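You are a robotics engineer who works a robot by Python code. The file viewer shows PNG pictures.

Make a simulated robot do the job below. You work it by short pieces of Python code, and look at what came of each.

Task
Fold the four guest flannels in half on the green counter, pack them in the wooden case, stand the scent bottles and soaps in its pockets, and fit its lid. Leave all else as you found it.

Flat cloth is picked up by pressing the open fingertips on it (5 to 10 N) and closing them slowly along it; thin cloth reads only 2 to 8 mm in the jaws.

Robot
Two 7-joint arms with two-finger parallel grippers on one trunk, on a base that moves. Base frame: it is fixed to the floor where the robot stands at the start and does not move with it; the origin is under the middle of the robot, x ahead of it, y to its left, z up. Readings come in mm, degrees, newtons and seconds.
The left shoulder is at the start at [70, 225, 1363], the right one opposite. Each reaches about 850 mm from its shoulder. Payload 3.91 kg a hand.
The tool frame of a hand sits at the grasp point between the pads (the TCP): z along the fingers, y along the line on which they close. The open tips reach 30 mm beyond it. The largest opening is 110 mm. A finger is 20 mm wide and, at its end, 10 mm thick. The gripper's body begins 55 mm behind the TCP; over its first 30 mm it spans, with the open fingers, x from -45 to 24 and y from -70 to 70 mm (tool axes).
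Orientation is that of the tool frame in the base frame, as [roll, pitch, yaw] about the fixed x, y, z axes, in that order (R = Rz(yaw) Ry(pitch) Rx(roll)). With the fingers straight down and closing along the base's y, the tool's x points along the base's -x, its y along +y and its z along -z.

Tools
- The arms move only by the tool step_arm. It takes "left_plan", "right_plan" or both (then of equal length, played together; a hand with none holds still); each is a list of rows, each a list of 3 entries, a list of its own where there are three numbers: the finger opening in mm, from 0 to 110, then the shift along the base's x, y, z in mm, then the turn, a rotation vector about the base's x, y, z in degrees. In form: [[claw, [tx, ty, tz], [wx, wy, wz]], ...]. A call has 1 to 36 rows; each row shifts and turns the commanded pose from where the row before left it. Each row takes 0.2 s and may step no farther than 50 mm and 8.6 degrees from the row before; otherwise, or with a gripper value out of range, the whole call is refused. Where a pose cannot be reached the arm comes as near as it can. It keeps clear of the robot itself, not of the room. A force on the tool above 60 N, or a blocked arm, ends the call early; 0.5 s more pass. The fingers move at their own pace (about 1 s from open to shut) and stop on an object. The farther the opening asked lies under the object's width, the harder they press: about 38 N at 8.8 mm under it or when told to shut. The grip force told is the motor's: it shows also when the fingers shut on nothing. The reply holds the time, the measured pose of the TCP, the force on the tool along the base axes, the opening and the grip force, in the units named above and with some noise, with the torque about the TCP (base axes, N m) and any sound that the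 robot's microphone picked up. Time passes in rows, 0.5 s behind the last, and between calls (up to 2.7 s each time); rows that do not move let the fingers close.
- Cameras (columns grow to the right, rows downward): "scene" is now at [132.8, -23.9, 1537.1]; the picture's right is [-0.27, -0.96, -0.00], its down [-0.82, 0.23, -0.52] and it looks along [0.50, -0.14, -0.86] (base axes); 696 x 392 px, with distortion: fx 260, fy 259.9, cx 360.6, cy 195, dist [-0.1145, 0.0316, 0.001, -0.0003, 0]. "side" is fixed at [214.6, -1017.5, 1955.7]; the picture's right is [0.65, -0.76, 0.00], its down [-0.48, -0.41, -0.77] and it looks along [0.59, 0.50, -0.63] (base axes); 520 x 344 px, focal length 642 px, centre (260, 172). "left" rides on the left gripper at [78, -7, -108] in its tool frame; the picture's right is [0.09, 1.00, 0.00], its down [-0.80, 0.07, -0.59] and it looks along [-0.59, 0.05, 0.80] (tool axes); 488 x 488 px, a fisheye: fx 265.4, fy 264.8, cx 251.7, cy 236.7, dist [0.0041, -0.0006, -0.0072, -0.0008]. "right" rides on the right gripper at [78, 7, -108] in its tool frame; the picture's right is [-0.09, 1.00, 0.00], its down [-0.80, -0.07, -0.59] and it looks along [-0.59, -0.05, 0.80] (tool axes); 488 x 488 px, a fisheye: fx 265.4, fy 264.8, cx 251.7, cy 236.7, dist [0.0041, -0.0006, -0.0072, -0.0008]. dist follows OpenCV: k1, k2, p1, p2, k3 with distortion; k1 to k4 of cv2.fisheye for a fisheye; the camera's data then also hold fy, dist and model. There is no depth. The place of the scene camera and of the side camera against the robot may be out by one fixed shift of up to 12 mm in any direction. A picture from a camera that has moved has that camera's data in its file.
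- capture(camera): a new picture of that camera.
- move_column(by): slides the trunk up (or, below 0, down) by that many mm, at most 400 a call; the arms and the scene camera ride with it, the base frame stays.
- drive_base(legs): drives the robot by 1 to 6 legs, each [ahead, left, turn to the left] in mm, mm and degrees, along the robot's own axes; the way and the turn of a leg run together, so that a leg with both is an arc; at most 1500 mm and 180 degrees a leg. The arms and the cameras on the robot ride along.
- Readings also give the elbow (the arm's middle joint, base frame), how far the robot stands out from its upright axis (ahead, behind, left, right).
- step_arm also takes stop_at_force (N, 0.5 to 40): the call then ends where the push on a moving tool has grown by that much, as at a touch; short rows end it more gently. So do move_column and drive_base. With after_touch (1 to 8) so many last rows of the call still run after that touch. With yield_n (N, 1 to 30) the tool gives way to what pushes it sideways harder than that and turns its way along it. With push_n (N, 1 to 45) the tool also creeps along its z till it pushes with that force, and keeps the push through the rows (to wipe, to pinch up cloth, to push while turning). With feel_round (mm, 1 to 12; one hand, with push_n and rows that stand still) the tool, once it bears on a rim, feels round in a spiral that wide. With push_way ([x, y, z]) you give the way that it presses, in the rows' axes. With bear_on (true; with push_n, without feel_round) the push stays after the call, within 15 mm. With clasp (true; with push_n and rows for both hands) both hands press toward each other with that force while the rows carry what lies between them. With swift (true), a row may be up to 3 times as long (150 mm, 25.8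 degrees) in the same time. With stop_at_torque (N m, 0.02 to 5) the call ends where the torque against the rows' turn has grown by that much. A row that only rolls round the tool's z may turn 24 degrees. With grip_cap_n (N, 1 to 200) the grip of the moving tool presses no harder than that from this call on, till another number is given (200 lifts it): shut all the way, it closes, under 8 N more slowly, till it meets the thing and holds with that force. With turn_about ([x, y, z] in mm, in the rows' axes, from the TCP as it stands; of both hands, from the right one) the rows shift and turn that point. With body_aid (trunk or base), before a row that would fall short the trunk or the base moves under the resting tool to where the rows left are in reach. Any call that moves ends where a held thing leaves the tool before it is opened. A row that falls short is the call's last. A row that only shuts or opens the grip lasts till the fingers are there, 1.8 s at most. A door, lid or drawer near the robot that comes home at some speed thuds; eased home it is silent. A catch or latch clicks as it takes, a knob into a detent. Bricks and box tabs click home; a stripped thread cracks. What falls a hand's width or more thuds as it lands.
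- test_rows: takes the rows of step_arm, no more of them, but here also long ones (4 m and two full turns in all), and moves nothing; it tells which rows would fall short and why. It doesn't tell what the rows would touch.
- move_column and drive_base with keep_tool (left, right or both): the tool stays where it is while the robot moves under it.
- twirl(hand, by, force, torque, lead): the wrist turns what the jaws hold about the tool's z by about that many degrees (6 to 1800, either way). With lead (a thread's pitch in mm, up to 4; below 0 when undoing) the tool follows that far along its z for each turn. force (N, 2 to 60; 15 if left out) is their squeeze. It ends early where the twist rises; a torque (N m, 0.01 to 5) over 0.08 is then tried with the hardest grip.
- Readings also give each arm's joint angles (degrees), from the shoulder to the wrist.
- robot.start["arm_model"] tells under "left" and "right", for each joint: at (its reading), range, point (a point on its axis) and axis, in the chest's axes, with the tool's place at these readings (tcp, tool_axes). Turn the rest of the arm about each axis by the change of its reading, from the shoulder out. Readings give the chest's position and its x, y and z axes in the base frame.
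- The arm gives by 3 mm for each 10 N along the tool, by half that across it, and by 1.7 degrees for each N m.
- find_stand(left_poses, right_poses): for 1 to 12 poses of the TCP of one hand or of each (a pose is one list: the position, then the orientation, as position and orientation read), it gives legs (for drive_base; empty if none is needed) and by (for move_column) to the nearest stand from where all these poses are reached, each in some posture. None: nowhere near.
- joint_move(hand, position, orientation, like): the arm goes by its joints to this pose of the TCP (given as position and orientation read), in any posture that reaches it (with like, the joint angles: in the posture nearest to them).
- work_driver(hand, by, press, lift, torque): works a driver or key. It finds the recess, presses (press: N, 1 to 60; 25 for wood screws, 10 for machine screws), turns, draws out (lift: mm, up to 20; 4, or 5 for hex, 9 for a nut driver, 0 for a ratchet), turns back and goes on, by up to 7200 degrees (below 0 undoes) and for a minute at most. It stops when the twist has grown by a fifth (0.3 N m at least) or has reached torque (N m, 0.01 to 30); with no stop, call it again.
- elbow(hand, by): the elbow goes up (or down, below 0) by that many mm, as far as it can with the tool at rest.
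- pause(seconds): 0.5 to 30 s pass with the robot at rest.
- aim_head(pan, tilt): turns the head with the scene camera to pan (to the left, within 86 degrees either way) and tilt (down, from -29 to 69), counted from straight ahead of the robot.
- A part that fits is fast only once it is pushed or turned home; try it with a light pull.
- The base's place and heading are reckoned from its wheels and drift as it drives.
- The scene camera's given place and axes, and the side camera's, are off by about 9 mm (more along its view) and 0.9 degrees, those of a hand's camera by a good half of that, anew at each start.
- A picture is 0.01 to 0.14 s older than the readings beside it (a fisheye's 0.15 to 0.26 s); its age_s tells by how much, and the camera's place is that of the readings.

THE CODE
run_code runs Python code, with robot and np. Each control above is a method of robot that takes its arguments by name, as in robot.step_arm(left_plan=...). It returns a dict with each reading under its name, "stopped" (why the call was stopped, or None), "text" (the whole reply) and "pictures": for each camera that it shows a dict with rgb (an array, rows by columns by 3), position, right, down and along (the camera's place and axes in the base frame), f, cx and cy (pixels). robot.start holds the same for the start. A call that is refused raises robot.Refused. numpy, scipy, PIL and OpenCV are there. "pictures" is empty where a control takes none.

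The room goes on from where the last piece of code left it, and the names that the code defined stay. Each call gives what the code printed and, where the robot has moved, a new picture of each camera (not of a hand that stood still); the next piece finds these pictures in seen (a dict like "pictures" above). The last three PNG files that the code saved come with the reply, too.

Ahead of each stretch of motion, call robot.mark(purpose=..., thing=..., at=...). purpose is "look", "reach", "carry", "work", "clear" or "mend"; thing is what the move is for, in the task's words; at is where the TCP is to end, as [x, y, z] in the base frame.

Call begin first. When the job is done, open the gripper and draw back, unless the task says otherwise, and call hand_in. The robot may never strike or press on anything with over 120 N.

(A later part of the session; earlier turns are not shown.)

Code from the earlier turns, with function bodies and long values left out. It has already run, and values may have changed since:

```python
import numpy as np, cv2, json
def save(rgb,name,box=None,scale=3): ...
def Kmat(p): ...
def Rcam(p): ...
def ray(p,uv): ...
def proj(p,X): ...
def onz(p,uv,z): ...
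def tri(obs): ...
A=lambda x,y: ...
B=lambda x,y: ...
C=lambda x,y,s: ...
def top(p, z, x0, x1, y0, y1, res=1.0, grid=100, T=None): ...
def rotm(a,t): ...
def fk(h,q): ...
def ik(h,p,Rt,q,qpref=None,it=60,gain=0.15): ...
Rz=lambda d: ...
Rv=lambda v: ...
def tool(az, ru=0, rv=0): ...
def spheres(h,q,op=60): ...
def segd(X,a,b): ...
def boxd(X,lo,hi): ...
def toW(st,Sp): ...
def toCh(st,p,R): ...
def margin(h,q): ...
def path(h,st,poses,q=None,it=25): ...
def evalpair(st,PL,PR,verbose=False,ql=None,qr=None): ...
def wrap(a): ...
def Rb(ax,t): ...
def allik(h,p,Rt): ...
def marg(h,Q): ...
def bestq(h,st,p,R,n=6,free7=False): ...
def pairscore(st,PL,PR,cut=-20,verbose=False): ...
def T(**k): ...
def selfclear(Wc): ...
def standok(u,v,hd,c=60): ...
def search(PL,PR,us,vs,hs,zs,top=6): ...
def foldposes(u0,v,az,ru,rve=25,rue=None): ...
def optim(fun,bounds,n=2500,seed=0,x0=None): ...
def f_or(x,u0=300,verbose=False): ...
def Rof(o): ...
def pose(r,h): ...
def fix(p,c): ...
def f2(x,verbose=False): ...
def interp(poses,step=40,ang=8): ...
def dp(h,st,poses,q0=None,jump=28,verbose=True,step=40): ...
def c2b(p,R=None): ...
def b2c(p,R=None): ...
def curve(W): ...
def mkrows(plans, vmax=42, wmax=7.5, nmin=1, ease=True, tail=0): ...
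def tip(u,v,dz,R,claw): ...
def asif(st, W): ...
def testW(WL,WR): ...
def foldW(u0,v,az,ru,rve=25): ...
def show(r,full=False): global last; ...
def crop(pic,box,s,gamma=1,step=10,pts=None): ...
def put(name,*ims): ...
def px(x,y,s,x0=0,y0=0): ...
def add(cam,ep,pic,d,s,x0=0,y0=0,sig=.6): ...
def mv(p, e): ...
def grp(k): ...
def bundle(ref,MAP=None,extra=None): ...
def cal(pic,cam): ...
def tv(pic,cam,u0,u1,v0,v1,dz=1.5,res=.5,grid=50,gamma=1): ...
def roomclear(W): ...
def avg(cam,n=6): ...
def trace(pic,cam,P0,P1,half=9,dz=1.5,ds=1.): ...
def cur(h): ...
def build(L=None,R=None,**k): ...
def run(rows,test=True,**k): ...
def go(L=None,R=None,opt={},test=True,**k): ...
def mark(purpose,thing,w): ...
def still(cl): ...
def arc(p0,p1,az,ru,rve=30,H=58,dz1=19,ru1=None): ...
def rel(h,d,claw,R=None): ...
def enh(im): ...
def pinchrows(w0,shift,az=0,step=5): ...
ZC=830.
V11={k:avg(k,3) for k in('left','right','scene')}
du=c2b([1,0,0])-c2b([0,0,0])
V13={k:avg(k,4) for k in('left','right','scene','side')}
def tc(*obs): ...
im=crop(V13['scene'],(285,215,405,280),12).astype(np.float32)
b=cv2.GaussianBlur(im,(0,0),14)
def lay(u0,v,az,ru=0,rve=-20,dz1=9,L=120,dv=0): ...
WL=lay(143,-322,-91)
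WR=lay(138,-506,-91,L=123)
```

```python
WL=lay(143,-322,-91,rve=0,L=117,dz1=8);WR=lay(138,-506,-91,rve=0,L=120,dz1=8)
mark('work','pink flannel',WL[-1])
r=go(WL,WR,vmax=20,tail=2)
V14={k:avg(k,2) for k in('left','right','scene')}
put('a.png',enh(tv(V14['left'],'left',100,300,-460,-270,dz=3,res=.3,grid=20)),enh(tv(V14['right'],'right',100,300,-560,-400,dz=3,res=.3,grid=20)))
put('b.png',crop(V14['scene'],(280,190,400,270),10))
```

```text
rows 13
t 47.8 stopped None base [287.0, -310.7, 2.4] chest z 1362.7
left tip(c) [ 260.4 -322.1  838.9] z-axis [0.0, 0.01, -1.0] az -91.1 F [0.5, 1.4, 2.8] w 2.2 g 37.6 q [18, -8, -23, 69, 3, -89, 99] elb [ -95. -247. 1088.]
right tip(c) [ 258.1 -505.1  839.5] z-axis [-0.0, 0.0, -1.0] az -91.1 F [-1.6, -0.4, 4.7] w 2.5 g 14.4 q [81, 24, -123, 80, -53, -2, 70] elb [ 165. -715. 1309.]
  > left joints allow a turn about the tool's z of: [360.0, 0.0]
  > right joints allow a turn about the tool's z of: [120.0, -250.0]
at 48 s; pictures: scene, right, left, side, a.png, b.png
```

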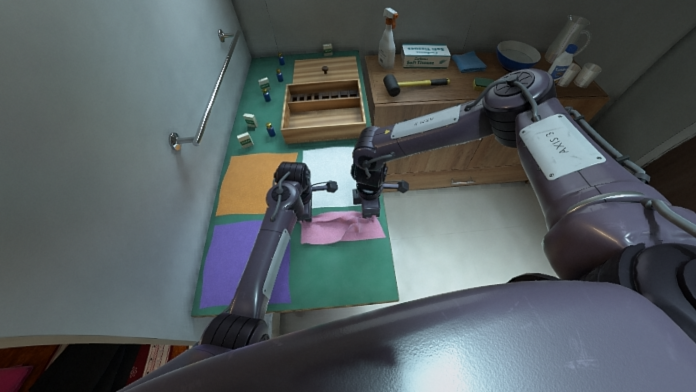

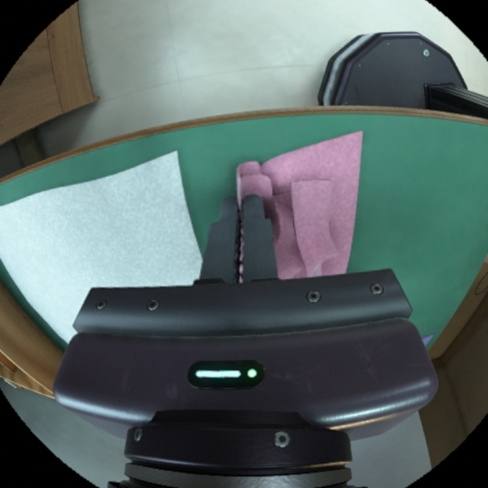

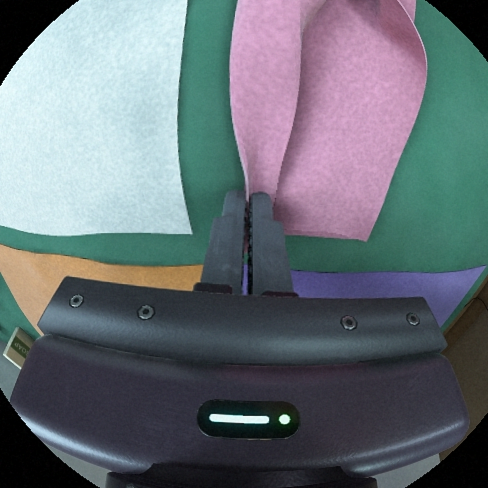

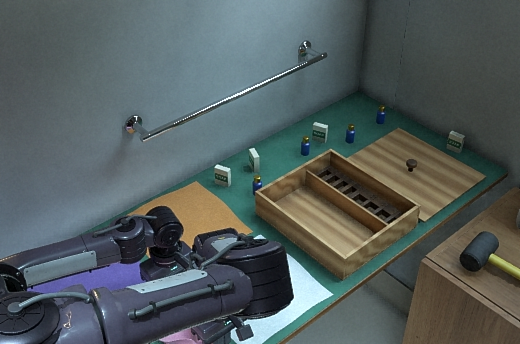

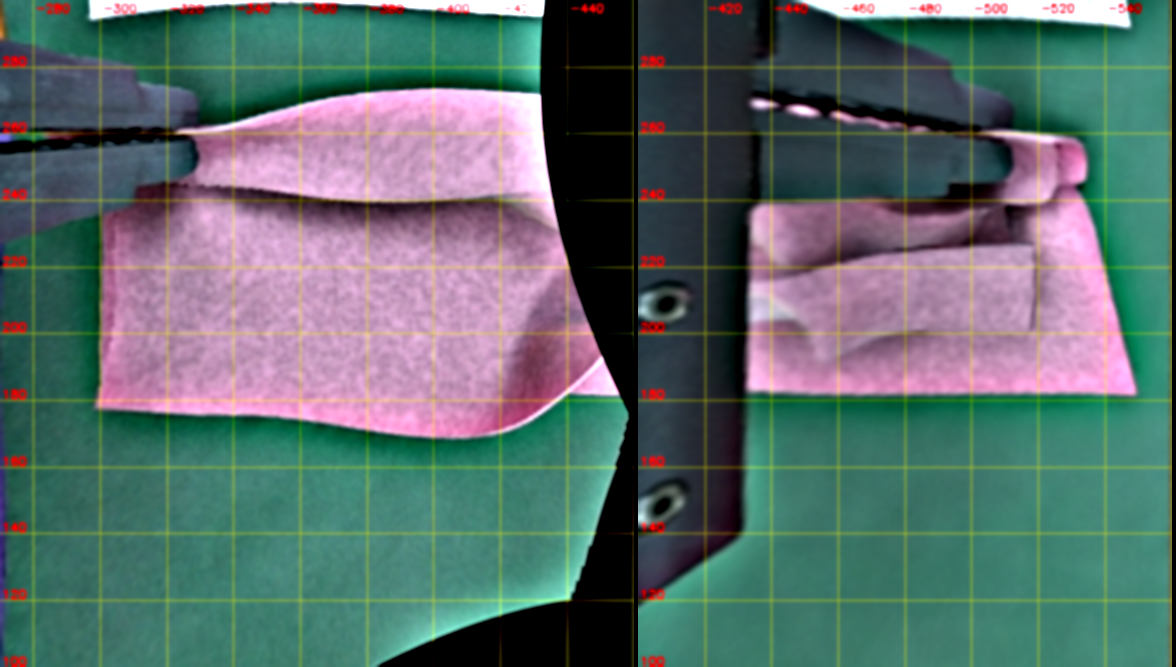

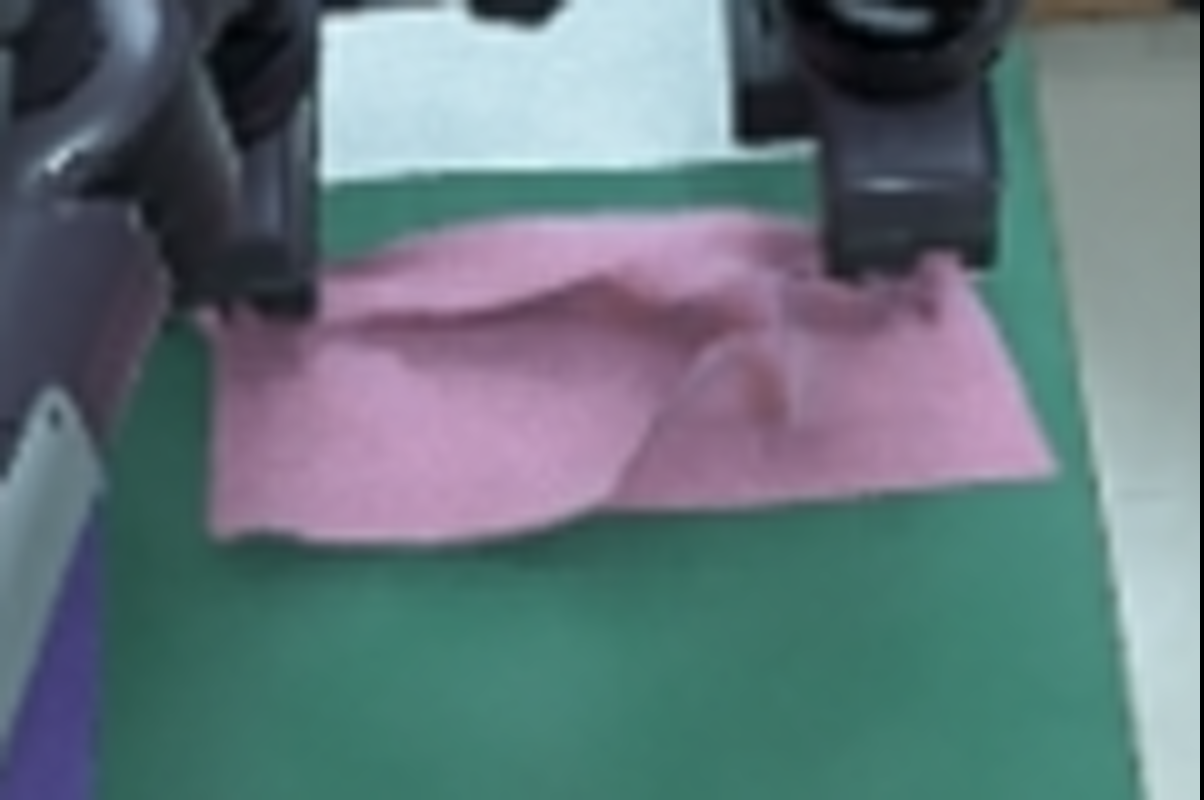

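```python
def lay(u0,v,az,ru=0,rve=0,dz1=7,L=122,dv=0,H=124):
    return [tip(u0+L*f,v+dv*f,dz,tool(az,ru,rve*f),0) for f,dz in((.17,H-17),(.4,H-43),(.65,H-74),(.88,dz1+12),(1,dz1))]
Rp=tool(-91)
WL=[tip(225,-322,55,Rp,0),tip(175,-322,105,Rp,0),tip(135,-322,126,Rp,0)]
WR=[tip(222,-506,55,Rp,0),tip(172,-507,105,Rp,0),tip(131,-508,126,Rp,0)]
mark('mend','pink flannel',WL[-1])
r=go(WL,WR,vmax=24,tail=2)
V15={k:avg(k,1) for k in('left','right','scene')}
put('b.png',crop(V15['scene'],(280,200,400,280),10),crop(V15['right'],(200,90,330,300),4))
```

```text
rows 11
t 50.3 stopped None base [287.0, -310.7, 2.4] chest z 1362.3
left tip(c) [ 135.6 -322.5  955. ] z-axis [-0.0, -0.01, -1.0] az -91.1 F [1.0, -0.6, 0.1] w 2.2 g 38.0 q [0, 1, -28, 112, 2, -112, 104] elb [-196. -224. 1062.]
right tip(c) [ 131.4 -508.6  953.9] z-axis [-0.0, -0.01, -1.0] az -91.2 F [1.1, 0.1, -0.7] w 2.5 g 14.6 q [94, 34, -118, 120, -66, -10, 95] elb [ 156. -765. 1370.]
  > left joints allow a turn about the tool's z of: [70.0, -90.0]
  > right joints allow a turn about the tool's z of: [80.0, -270.0]
at 51 s; pictures: scene, right, left, side, b.png
```

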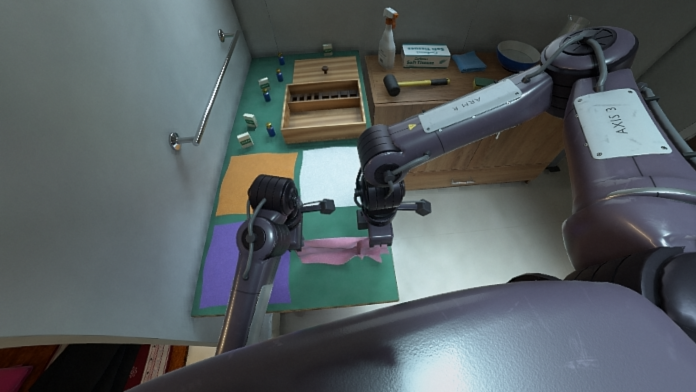

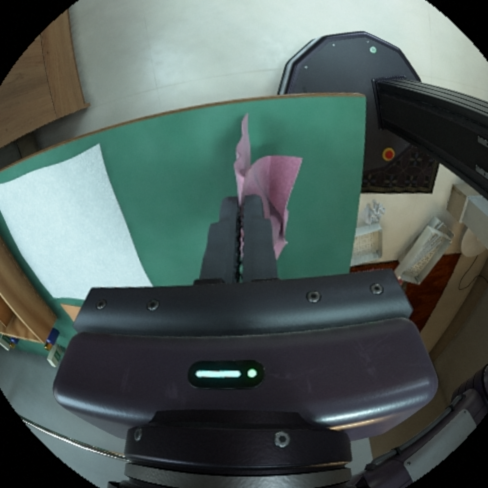

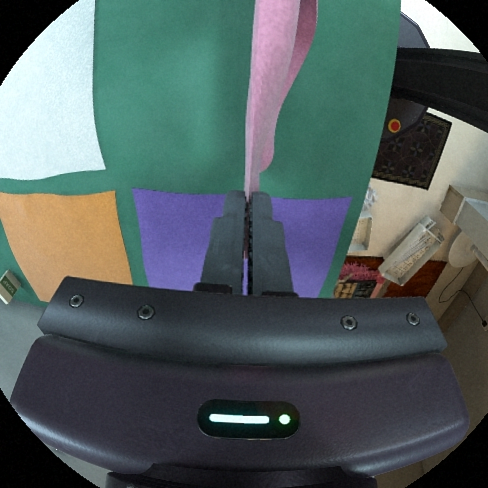

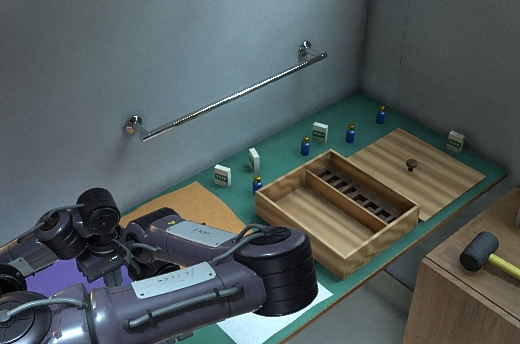

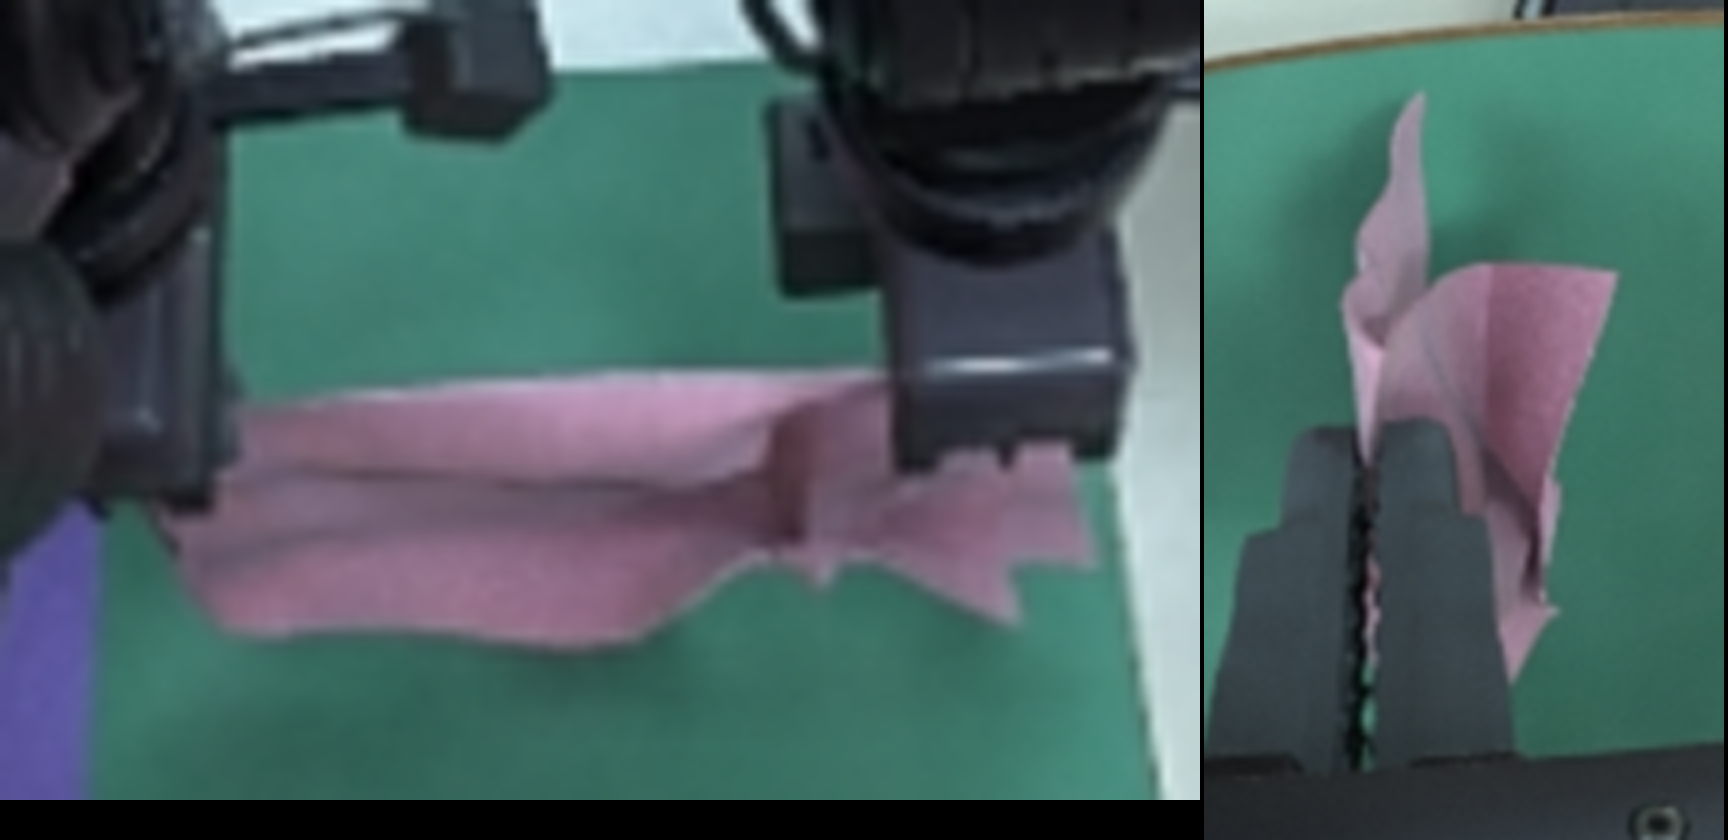

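```python
WL=lay(135,-322,-91,L=128);WR=lay(131,-508,-91,L=130)
mark('work','pink flannel',WL[-1])
r=go(WL,WR,vmax=20,tail=2)
V16={k:avg(k,2) for k in('left','right','scene')}
put('a.png',enh(tv(V16['left'],'left',100,300,-460,-270,dz=3,res=.3,grid=20)),enh(tv(V16['right'],'right',100,300,-560,-400,dz=3,res=.3,grid=20)))
put('b.png',crop(V16['scene'],(280,190,400,270),10))
```

```text
rows 13
t 54.0 stopped None base [286.9, -310.7, 2.4] chest z 1361.8
left tip(c) [ 262.  -321.6  837.2] z-axis [0.0, 0.0, -1.0] az -91.1 F [0.8, -0.6, 0.5] w 2.2 g 37.7 q [19, -8, -22, 68, 2, -88, 99] elb [ -94. -247. 1087.]
right tip(c) [ 258.2 -508.2  839.4] z-axis [-0.01, 0.0, -1.0] az -90.5 F [-5.2, -0.3, 5.2] w 2.8 g 15.3 q [82, 24, -124, 81, -52, -2, 70] elb [ 165. -715. 1310.]
  > left joints allow a turn about the tool's z of: [360.0, 0.0]
  > right joints allow a turn about the tool's z of: [120.0, -250.0]
at 54 s; pictures: scene, right, left, side, a.png, b.png
```

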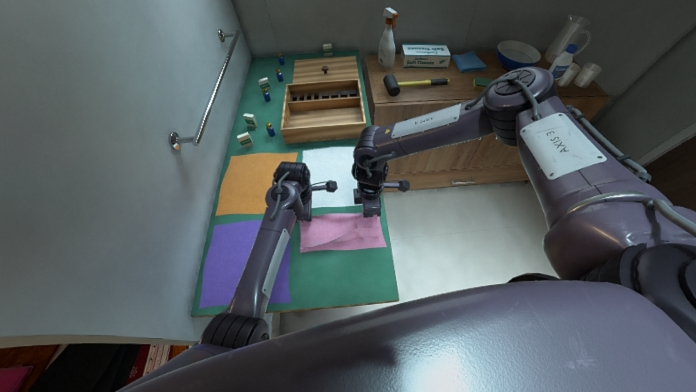

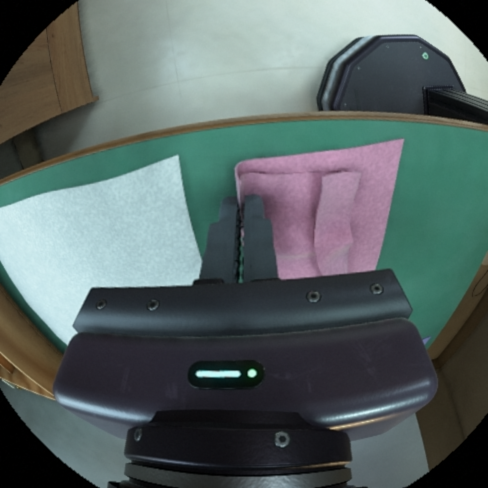

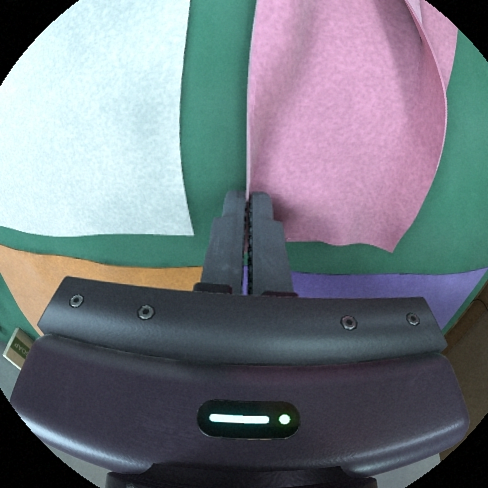

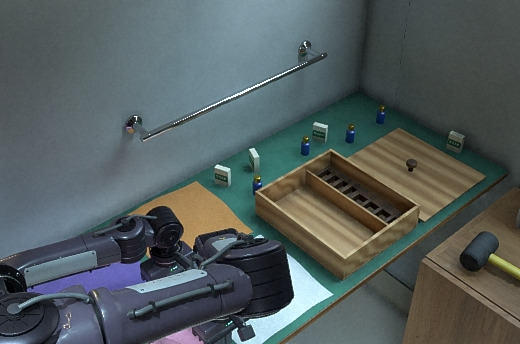

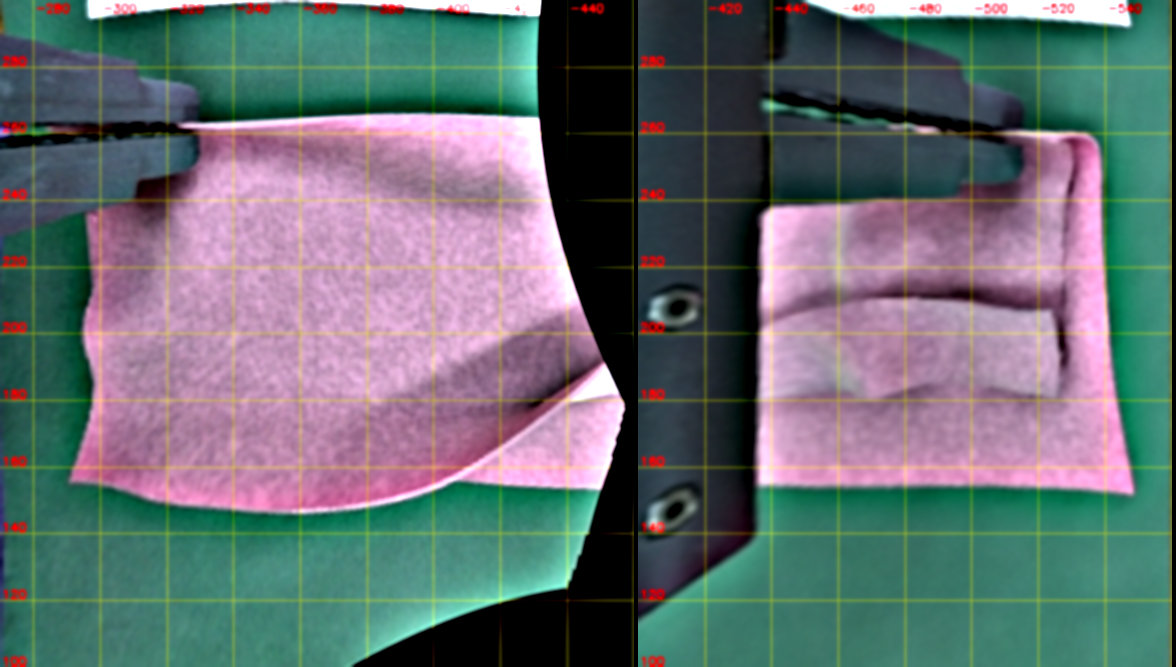

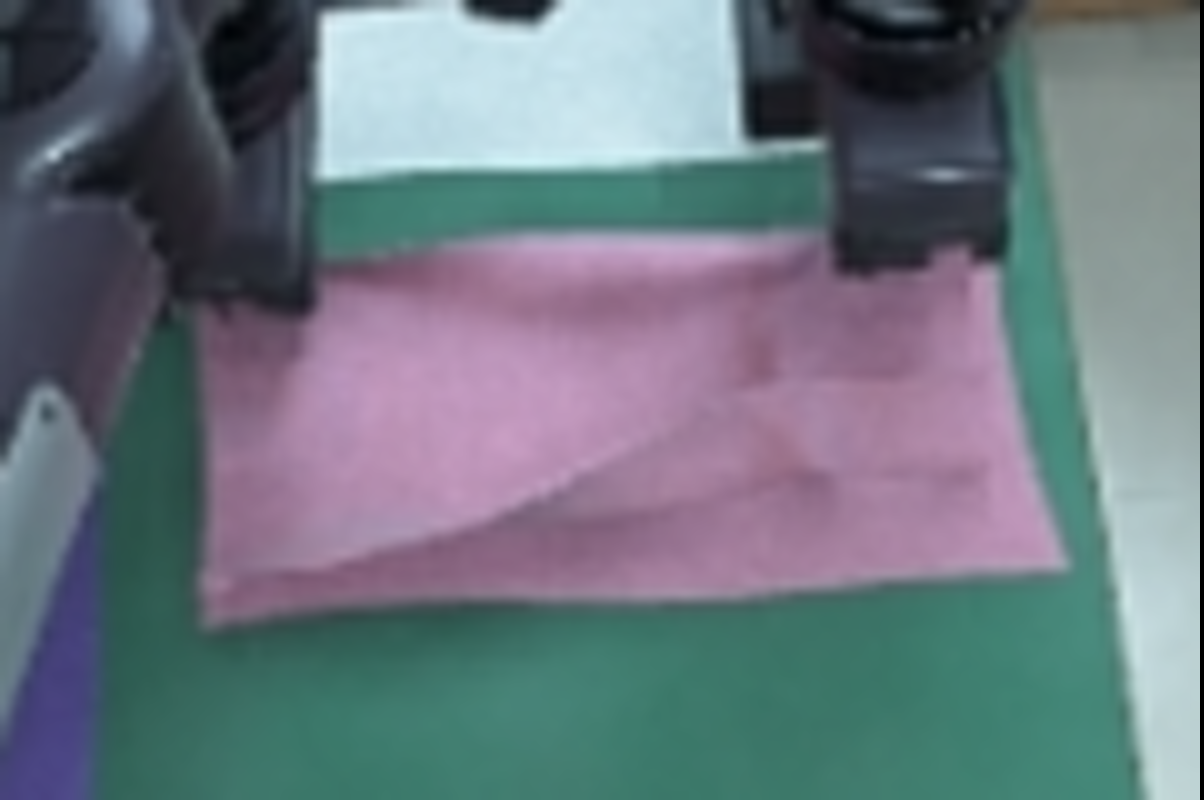

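```python
put('a.png',enh(crop(V16['right'],(220,120,420,290),6)))
put('b.png',enh(crop(V16['left'],(300,0,488,270),4)))
print(tc((V16['right'],'right',(322,175)),(V16['scene'],'scene',px(975,378,10,280,190))))
print(tc((V16['right'],'right',(361,173)),(V16['scene'],'scene',px(990,465,10,280,190))))
print(tc((V16['right'],'right',(404,139)),(V16['scene'],'scene',px(1070,568,10,280,190))))
```

```text
(array([ 208.9, -527.5,    9.8]), [0.4, 0.4])
(array([ 182.4, -527.7,    7.8]), [0.7, 0.7])
(array([ 150.4, -547.9,    1.3]), [0.2, 0.2])
at 54 s; pictures: a.png, b.png
```

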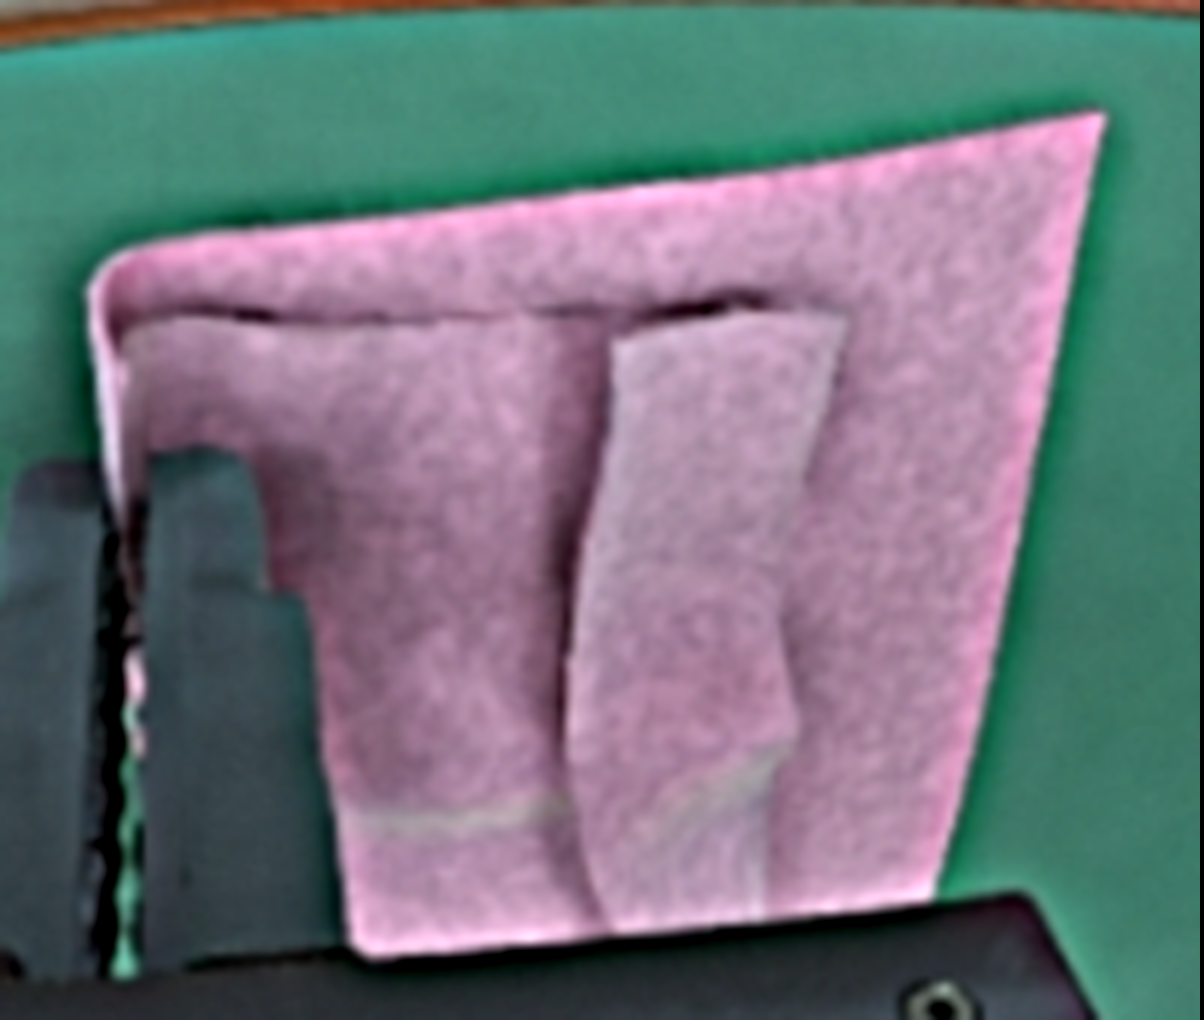

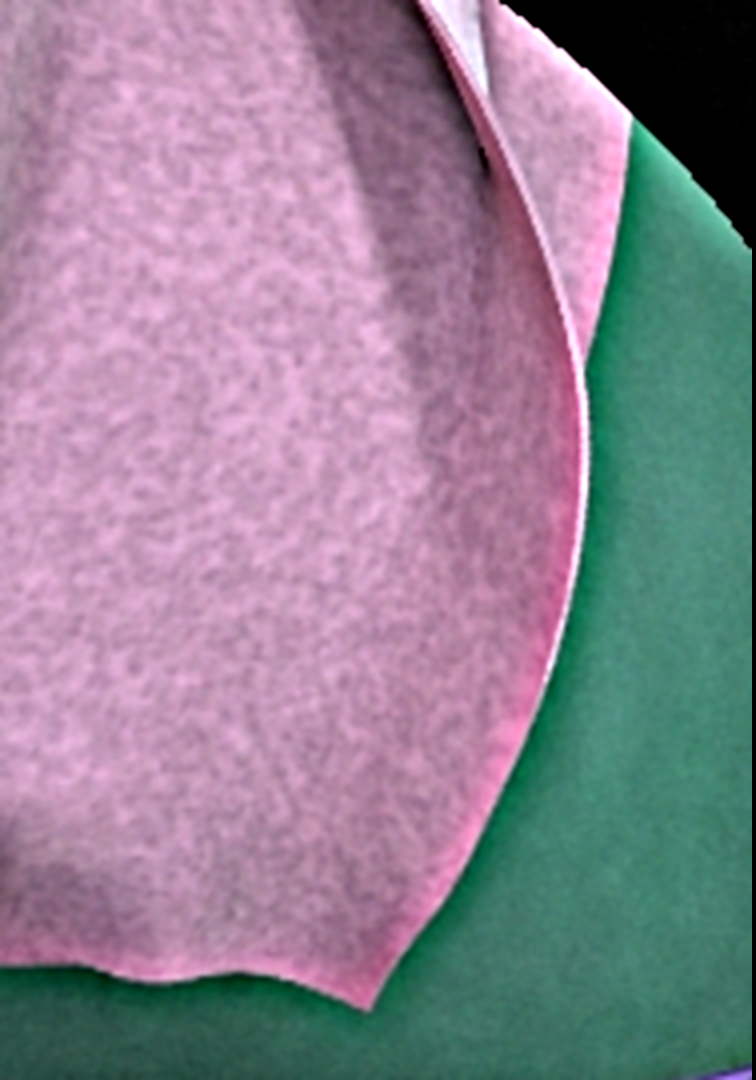

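```python
Rs=tool(-91,0,-6)
WL=[rel('left',[0,0,2],18),rel('left',[6,0,16],24),tip(258,-305,42,tool(-91,3),30),tip(228,-270,55,tool(-91,7),44),tip(205,-240,60,tool(-91,10),48)]
WR=[rel('right',[0,0,2],18),rel('right',[6,0,16],24),tip(258,-500,40,tool(-91,0,-2),14),tip(232,-478,34,Rs,5),tip(229,-476,12,Rs,5)]
mark('mend','pink flannel',WR[-1])
rows=build(WL,WR,vmax=14)
for k in rows:rows[k]=still([18])+[[max(18,r_[0]) if i<3 else r_[0]]+r_[1:] for i,r_ in enumerate(rows[k])]+still([rows[k][-1][0]])
print([r_[0] for r_ in rows['right_plan']])
r=run(rows)
```

```text
[18, 19.1, 23.2, 19.5, 14.3, 11.5, 8.8, 6.1, 5.0, 5.0, 5.0, 5.0, 5.0]
t 58.3 stopped None base [287.0, -310.7, 2.4] chest z 1361.8
left tip(c) [ 205.6 -239.3  891.7] z-axis [-0.0, 0.17, -0.99] az -90.8 F [1.8, 0.4, -0.3] w 46.6 g 0.0 q [11, 6, -27, 92, 4, -102, 100] elb [-145. -184. 1071.]
right tip(c) [ 231.9 -475.5  839.7] z-axis [-0.1, 0.0, -1.0] az -91.3 F [-1.1, -1.7, -0.4] w 5.3 g 0.0 q [80, 20, -120, 78, -57, 2, 72] elb [ 167. -693. 1300.]
  > left joints allow a turn about the tool's z of: [90.0, -120.0]
  > right joints allow a turn about the tool's z of: [110.0, -260.0]
at 58 s; pictures: scene, right, left, side
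```

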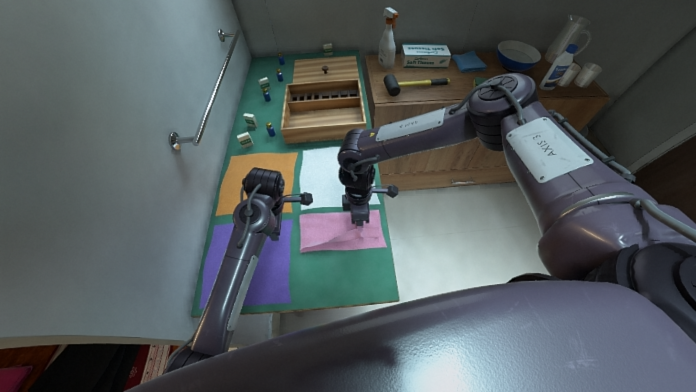

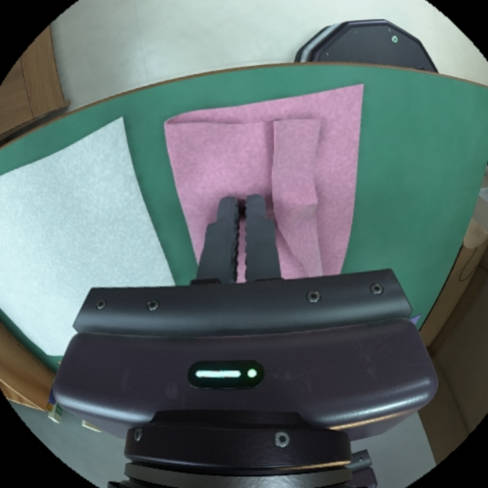

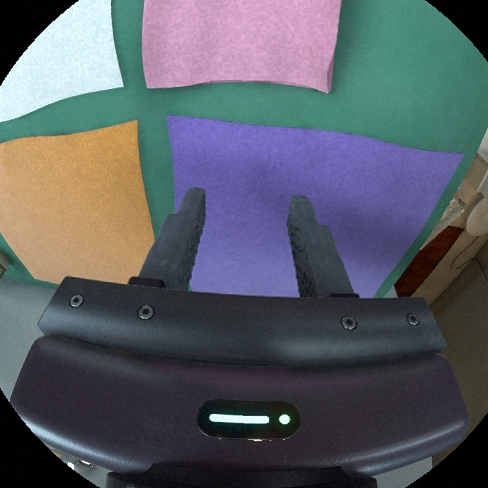

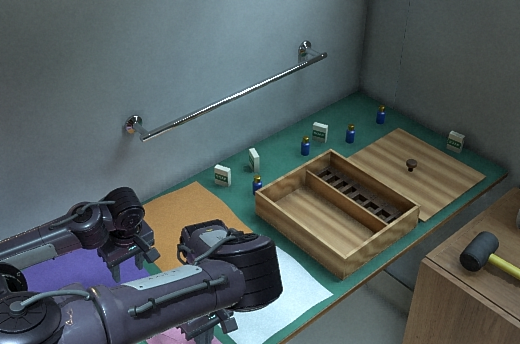

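```python
pl=[[5,[0,0,-4],[0,0,0]],[5,[0,0,-2],[0,0,0]]]+still([5]*3)
r=run(dict(right_plan=pl),test=False,push_n=4)
A1=robot.capture(camera='right')['pictures']['right']
pl=[[5+7*(i+1),(-du*3.5).round(3).tolist(),[0,0,0]] for i in range(10)]+still([75]*2)
r=run(dict(right_plan=pl),test=False,push_n=4)
A2=robot.capture(camera='right')['pictures']['right']
put('a.png',enh(crop(A1,(140,60,400,290),3.4)),enh(crop(A2,(100,60,360,290),3.4)))
```

```text
t 59.6 stopped None base [287.0, -310.7, 2.4] chest z 1361.8
left tip(c) [ 205.7 -239.6  891.7] z-axis [-0.0, 0.17, -0.99] az -90.8 F [1.5, 0.7, -0.1] w 46.6 g 0.0 q [11, 6, -27, 92, 4, -102, 100] elb [-143. -185. 1072.]
right tip(c) [ 231.1 -475.7  833.1] z-axis [-0.1, -0.0, -1.0] az -91.3 F [-0.4, -1.2, 5.4] w 5.0 g 0.0 q [79, 19, -120, 77, -56, 2, 72] elb [ 165. -690. 1295.]
  > right joints allow a turn about the tool's z of: [120.0, -260.0]
t 62.4 stopped None base [287.1, -310.7, 2.4] chest z 1361.7
left tip(c) [ 205.9 -239.6  891.3] z-axis [-0.0, 0.17, -0.99] az -90.8 F [1.3, 0.4, 0.8] w 46.6 g 0.1 q [11, 6, -27, 92, 4, -102, 100] elb [-144. -184. 1072.]
right tip(c) [ 198.2 -475.3  835.9] z-axis [-0.08, 0.0, -1.0] az -91.3 F [2.8, -1.6, 5.4] w 75.4 g 1.3 q [78, 22, -120, 85, -56, -4, 76] elb [ 164. -705. 1294.]
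  > right joints allow a turn about the tool's z of: [110.0, -260.0]
at 62 s; pictures: scene, right, side, a.png
```

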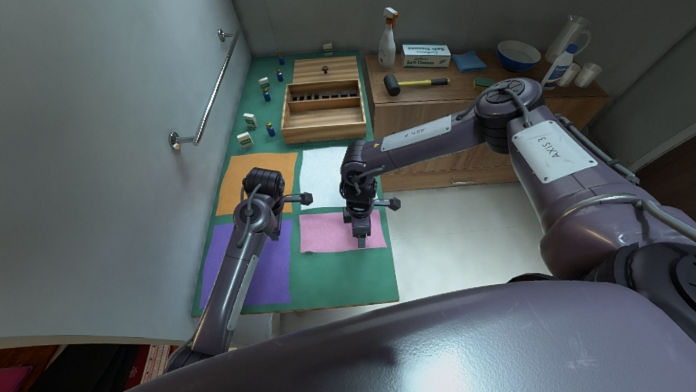

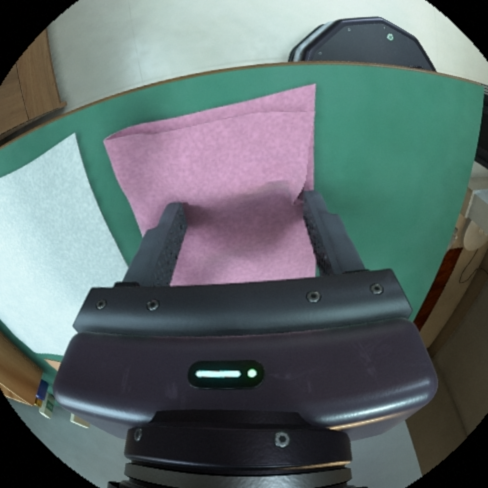

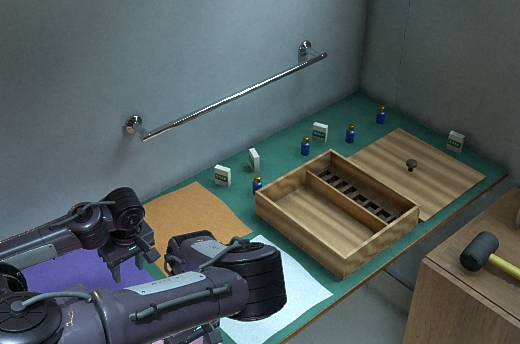

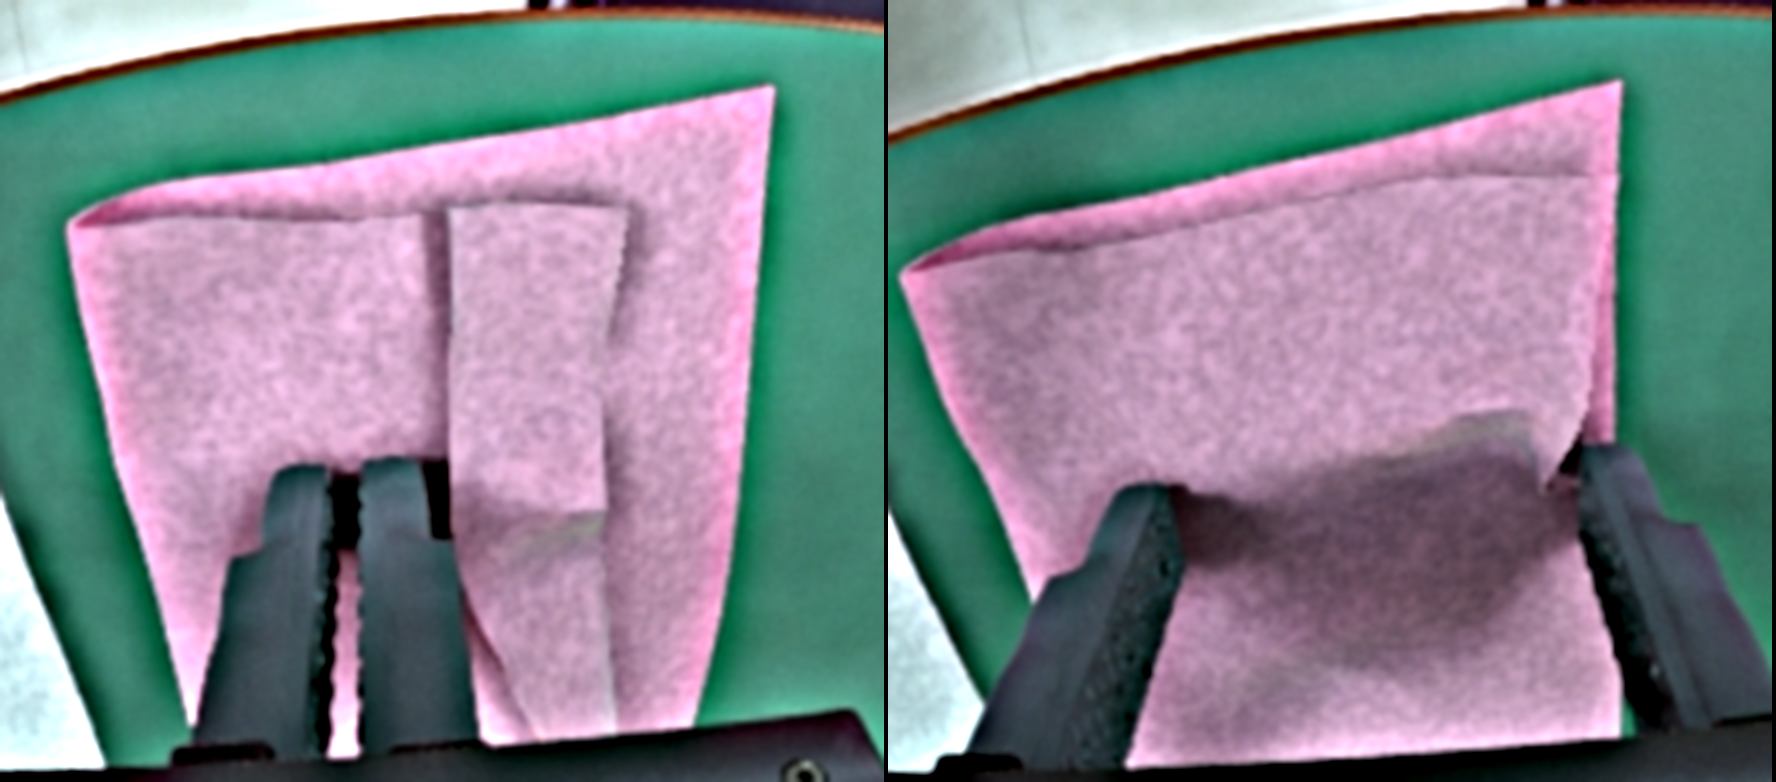

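```python
WR=[rel('right',[-1,2,18],72),tip(185,-440,55,tool(-91,3),62),tip(180,-425,60,tool(-91,6),58)]
mark('clear','pink flannel',WR[-1])
r=go(None,WR,vmax=25,tail=1)
V17={k:avg(k,2) for k in('left','right','scene')}
put('a.png',enh(tv(V17['right'],'right',100,300,-570,-270,dz=2,res=.3,grid=20)))
put('b.png',crop(V17['scene'],(280,190,400,270),10))
put('c.png',enh(crop(V17['left'],(120,0,380,130),5)))
```

```text
rows 5
t 63.8 stopped None base [287.0, -310.7, 2.4] chest z 1361.8
left tip(c) [ 206.  -239.7  891.5] z-axis [-0.0, 0.17, -0.99] az -90.8 F [1.3, 0.3, -0.1] w 46.6 g 0.1 q [11, 6, -27, 92, 4, -102, 100] elb [-144. -184. 1072.]
right tip(c) [ 178.1 -425.7  889.5] z-axis [-0.01, 0.1, -0.99] az -91.2 F [-1.1, 0.4, -0.5] w 58.2 g 0.2 q [81, 24, -114, 97, -58, -10, 84] elb [ 166. -713. 1312.]
  > right joints allow a turn about the tool's z of: [100.0, -270.0]
at 64 s; pictures: scene, right, side, a.png, b.png, c.png
```

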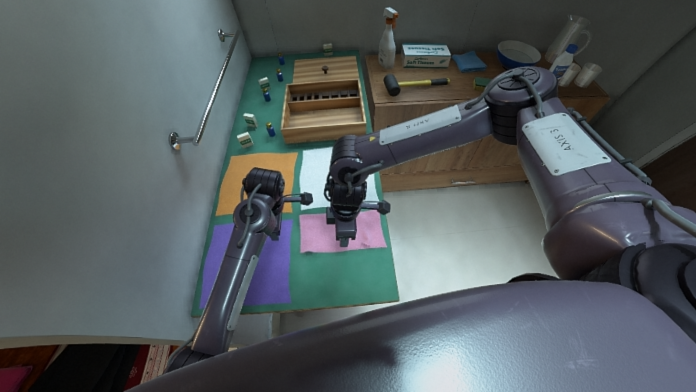

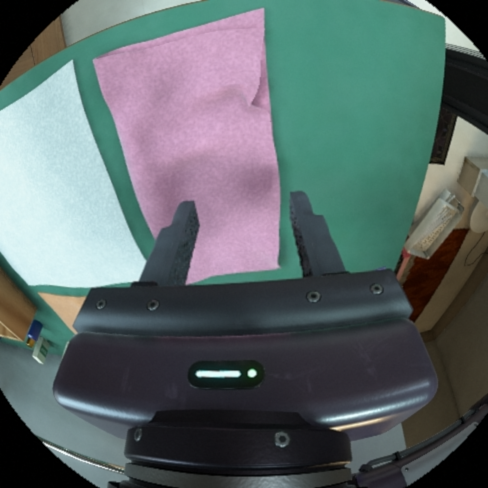

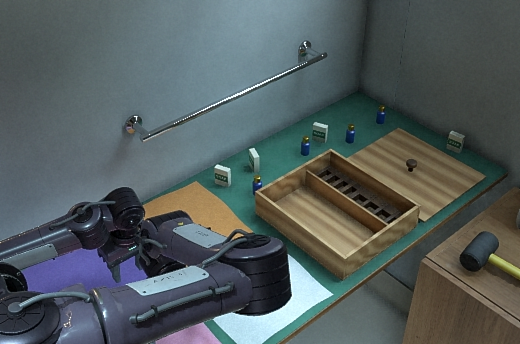

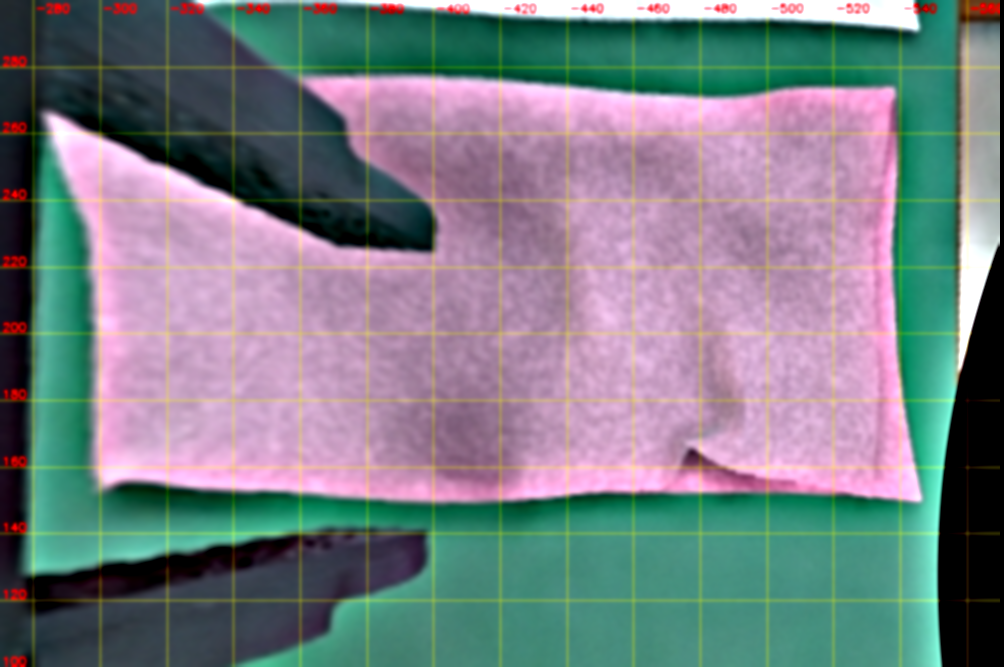

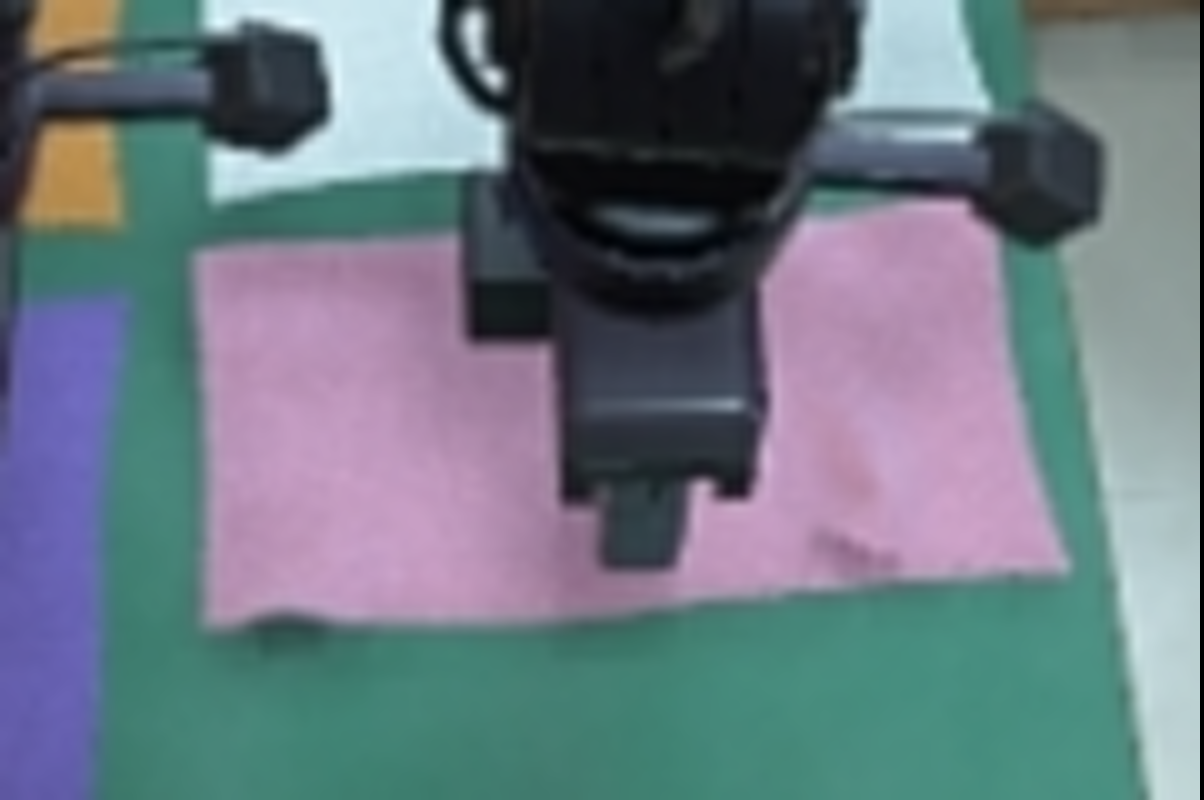

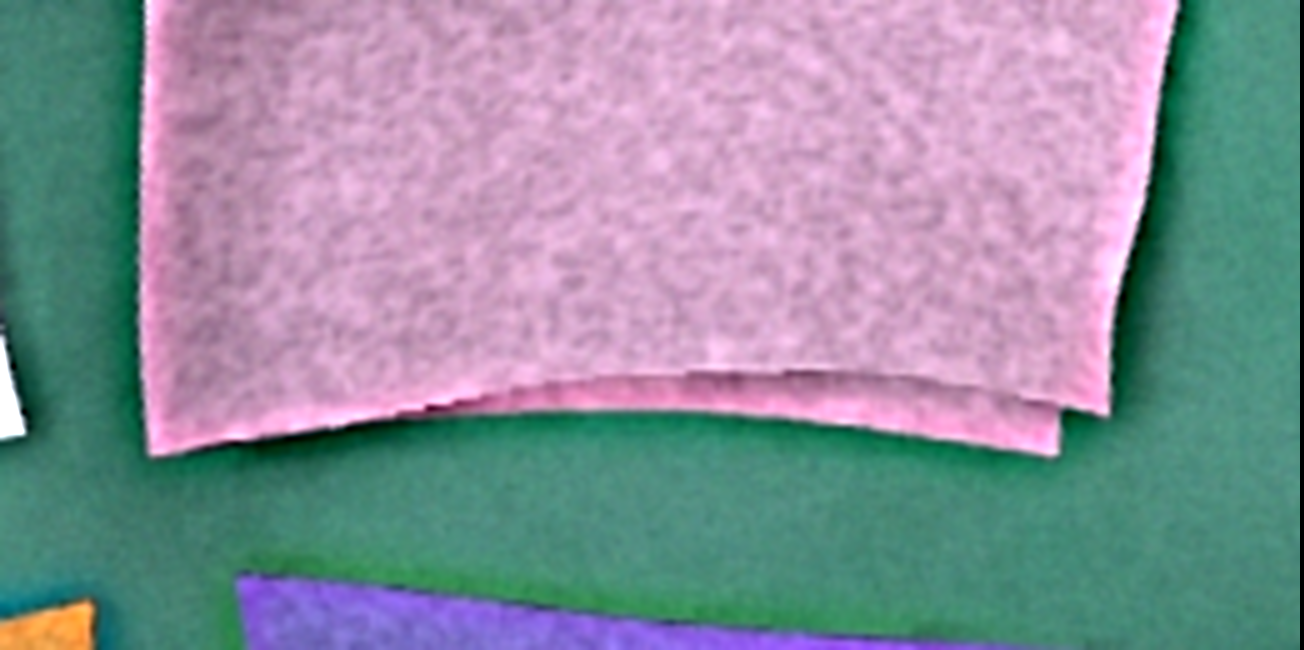

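```python
put('a.png',tv(V17['left'],'left',-10,330,-290,10,dz=1,res=.4,grid=20),tv(V17['scene'],'scene',-10,330,-290,10,dz=1,res=.4,grid=20))
put('b.png',crop(V17['left'],(0,80,488,310),3))
```

```text
at 64 s; pictures: a.png, b.png
```

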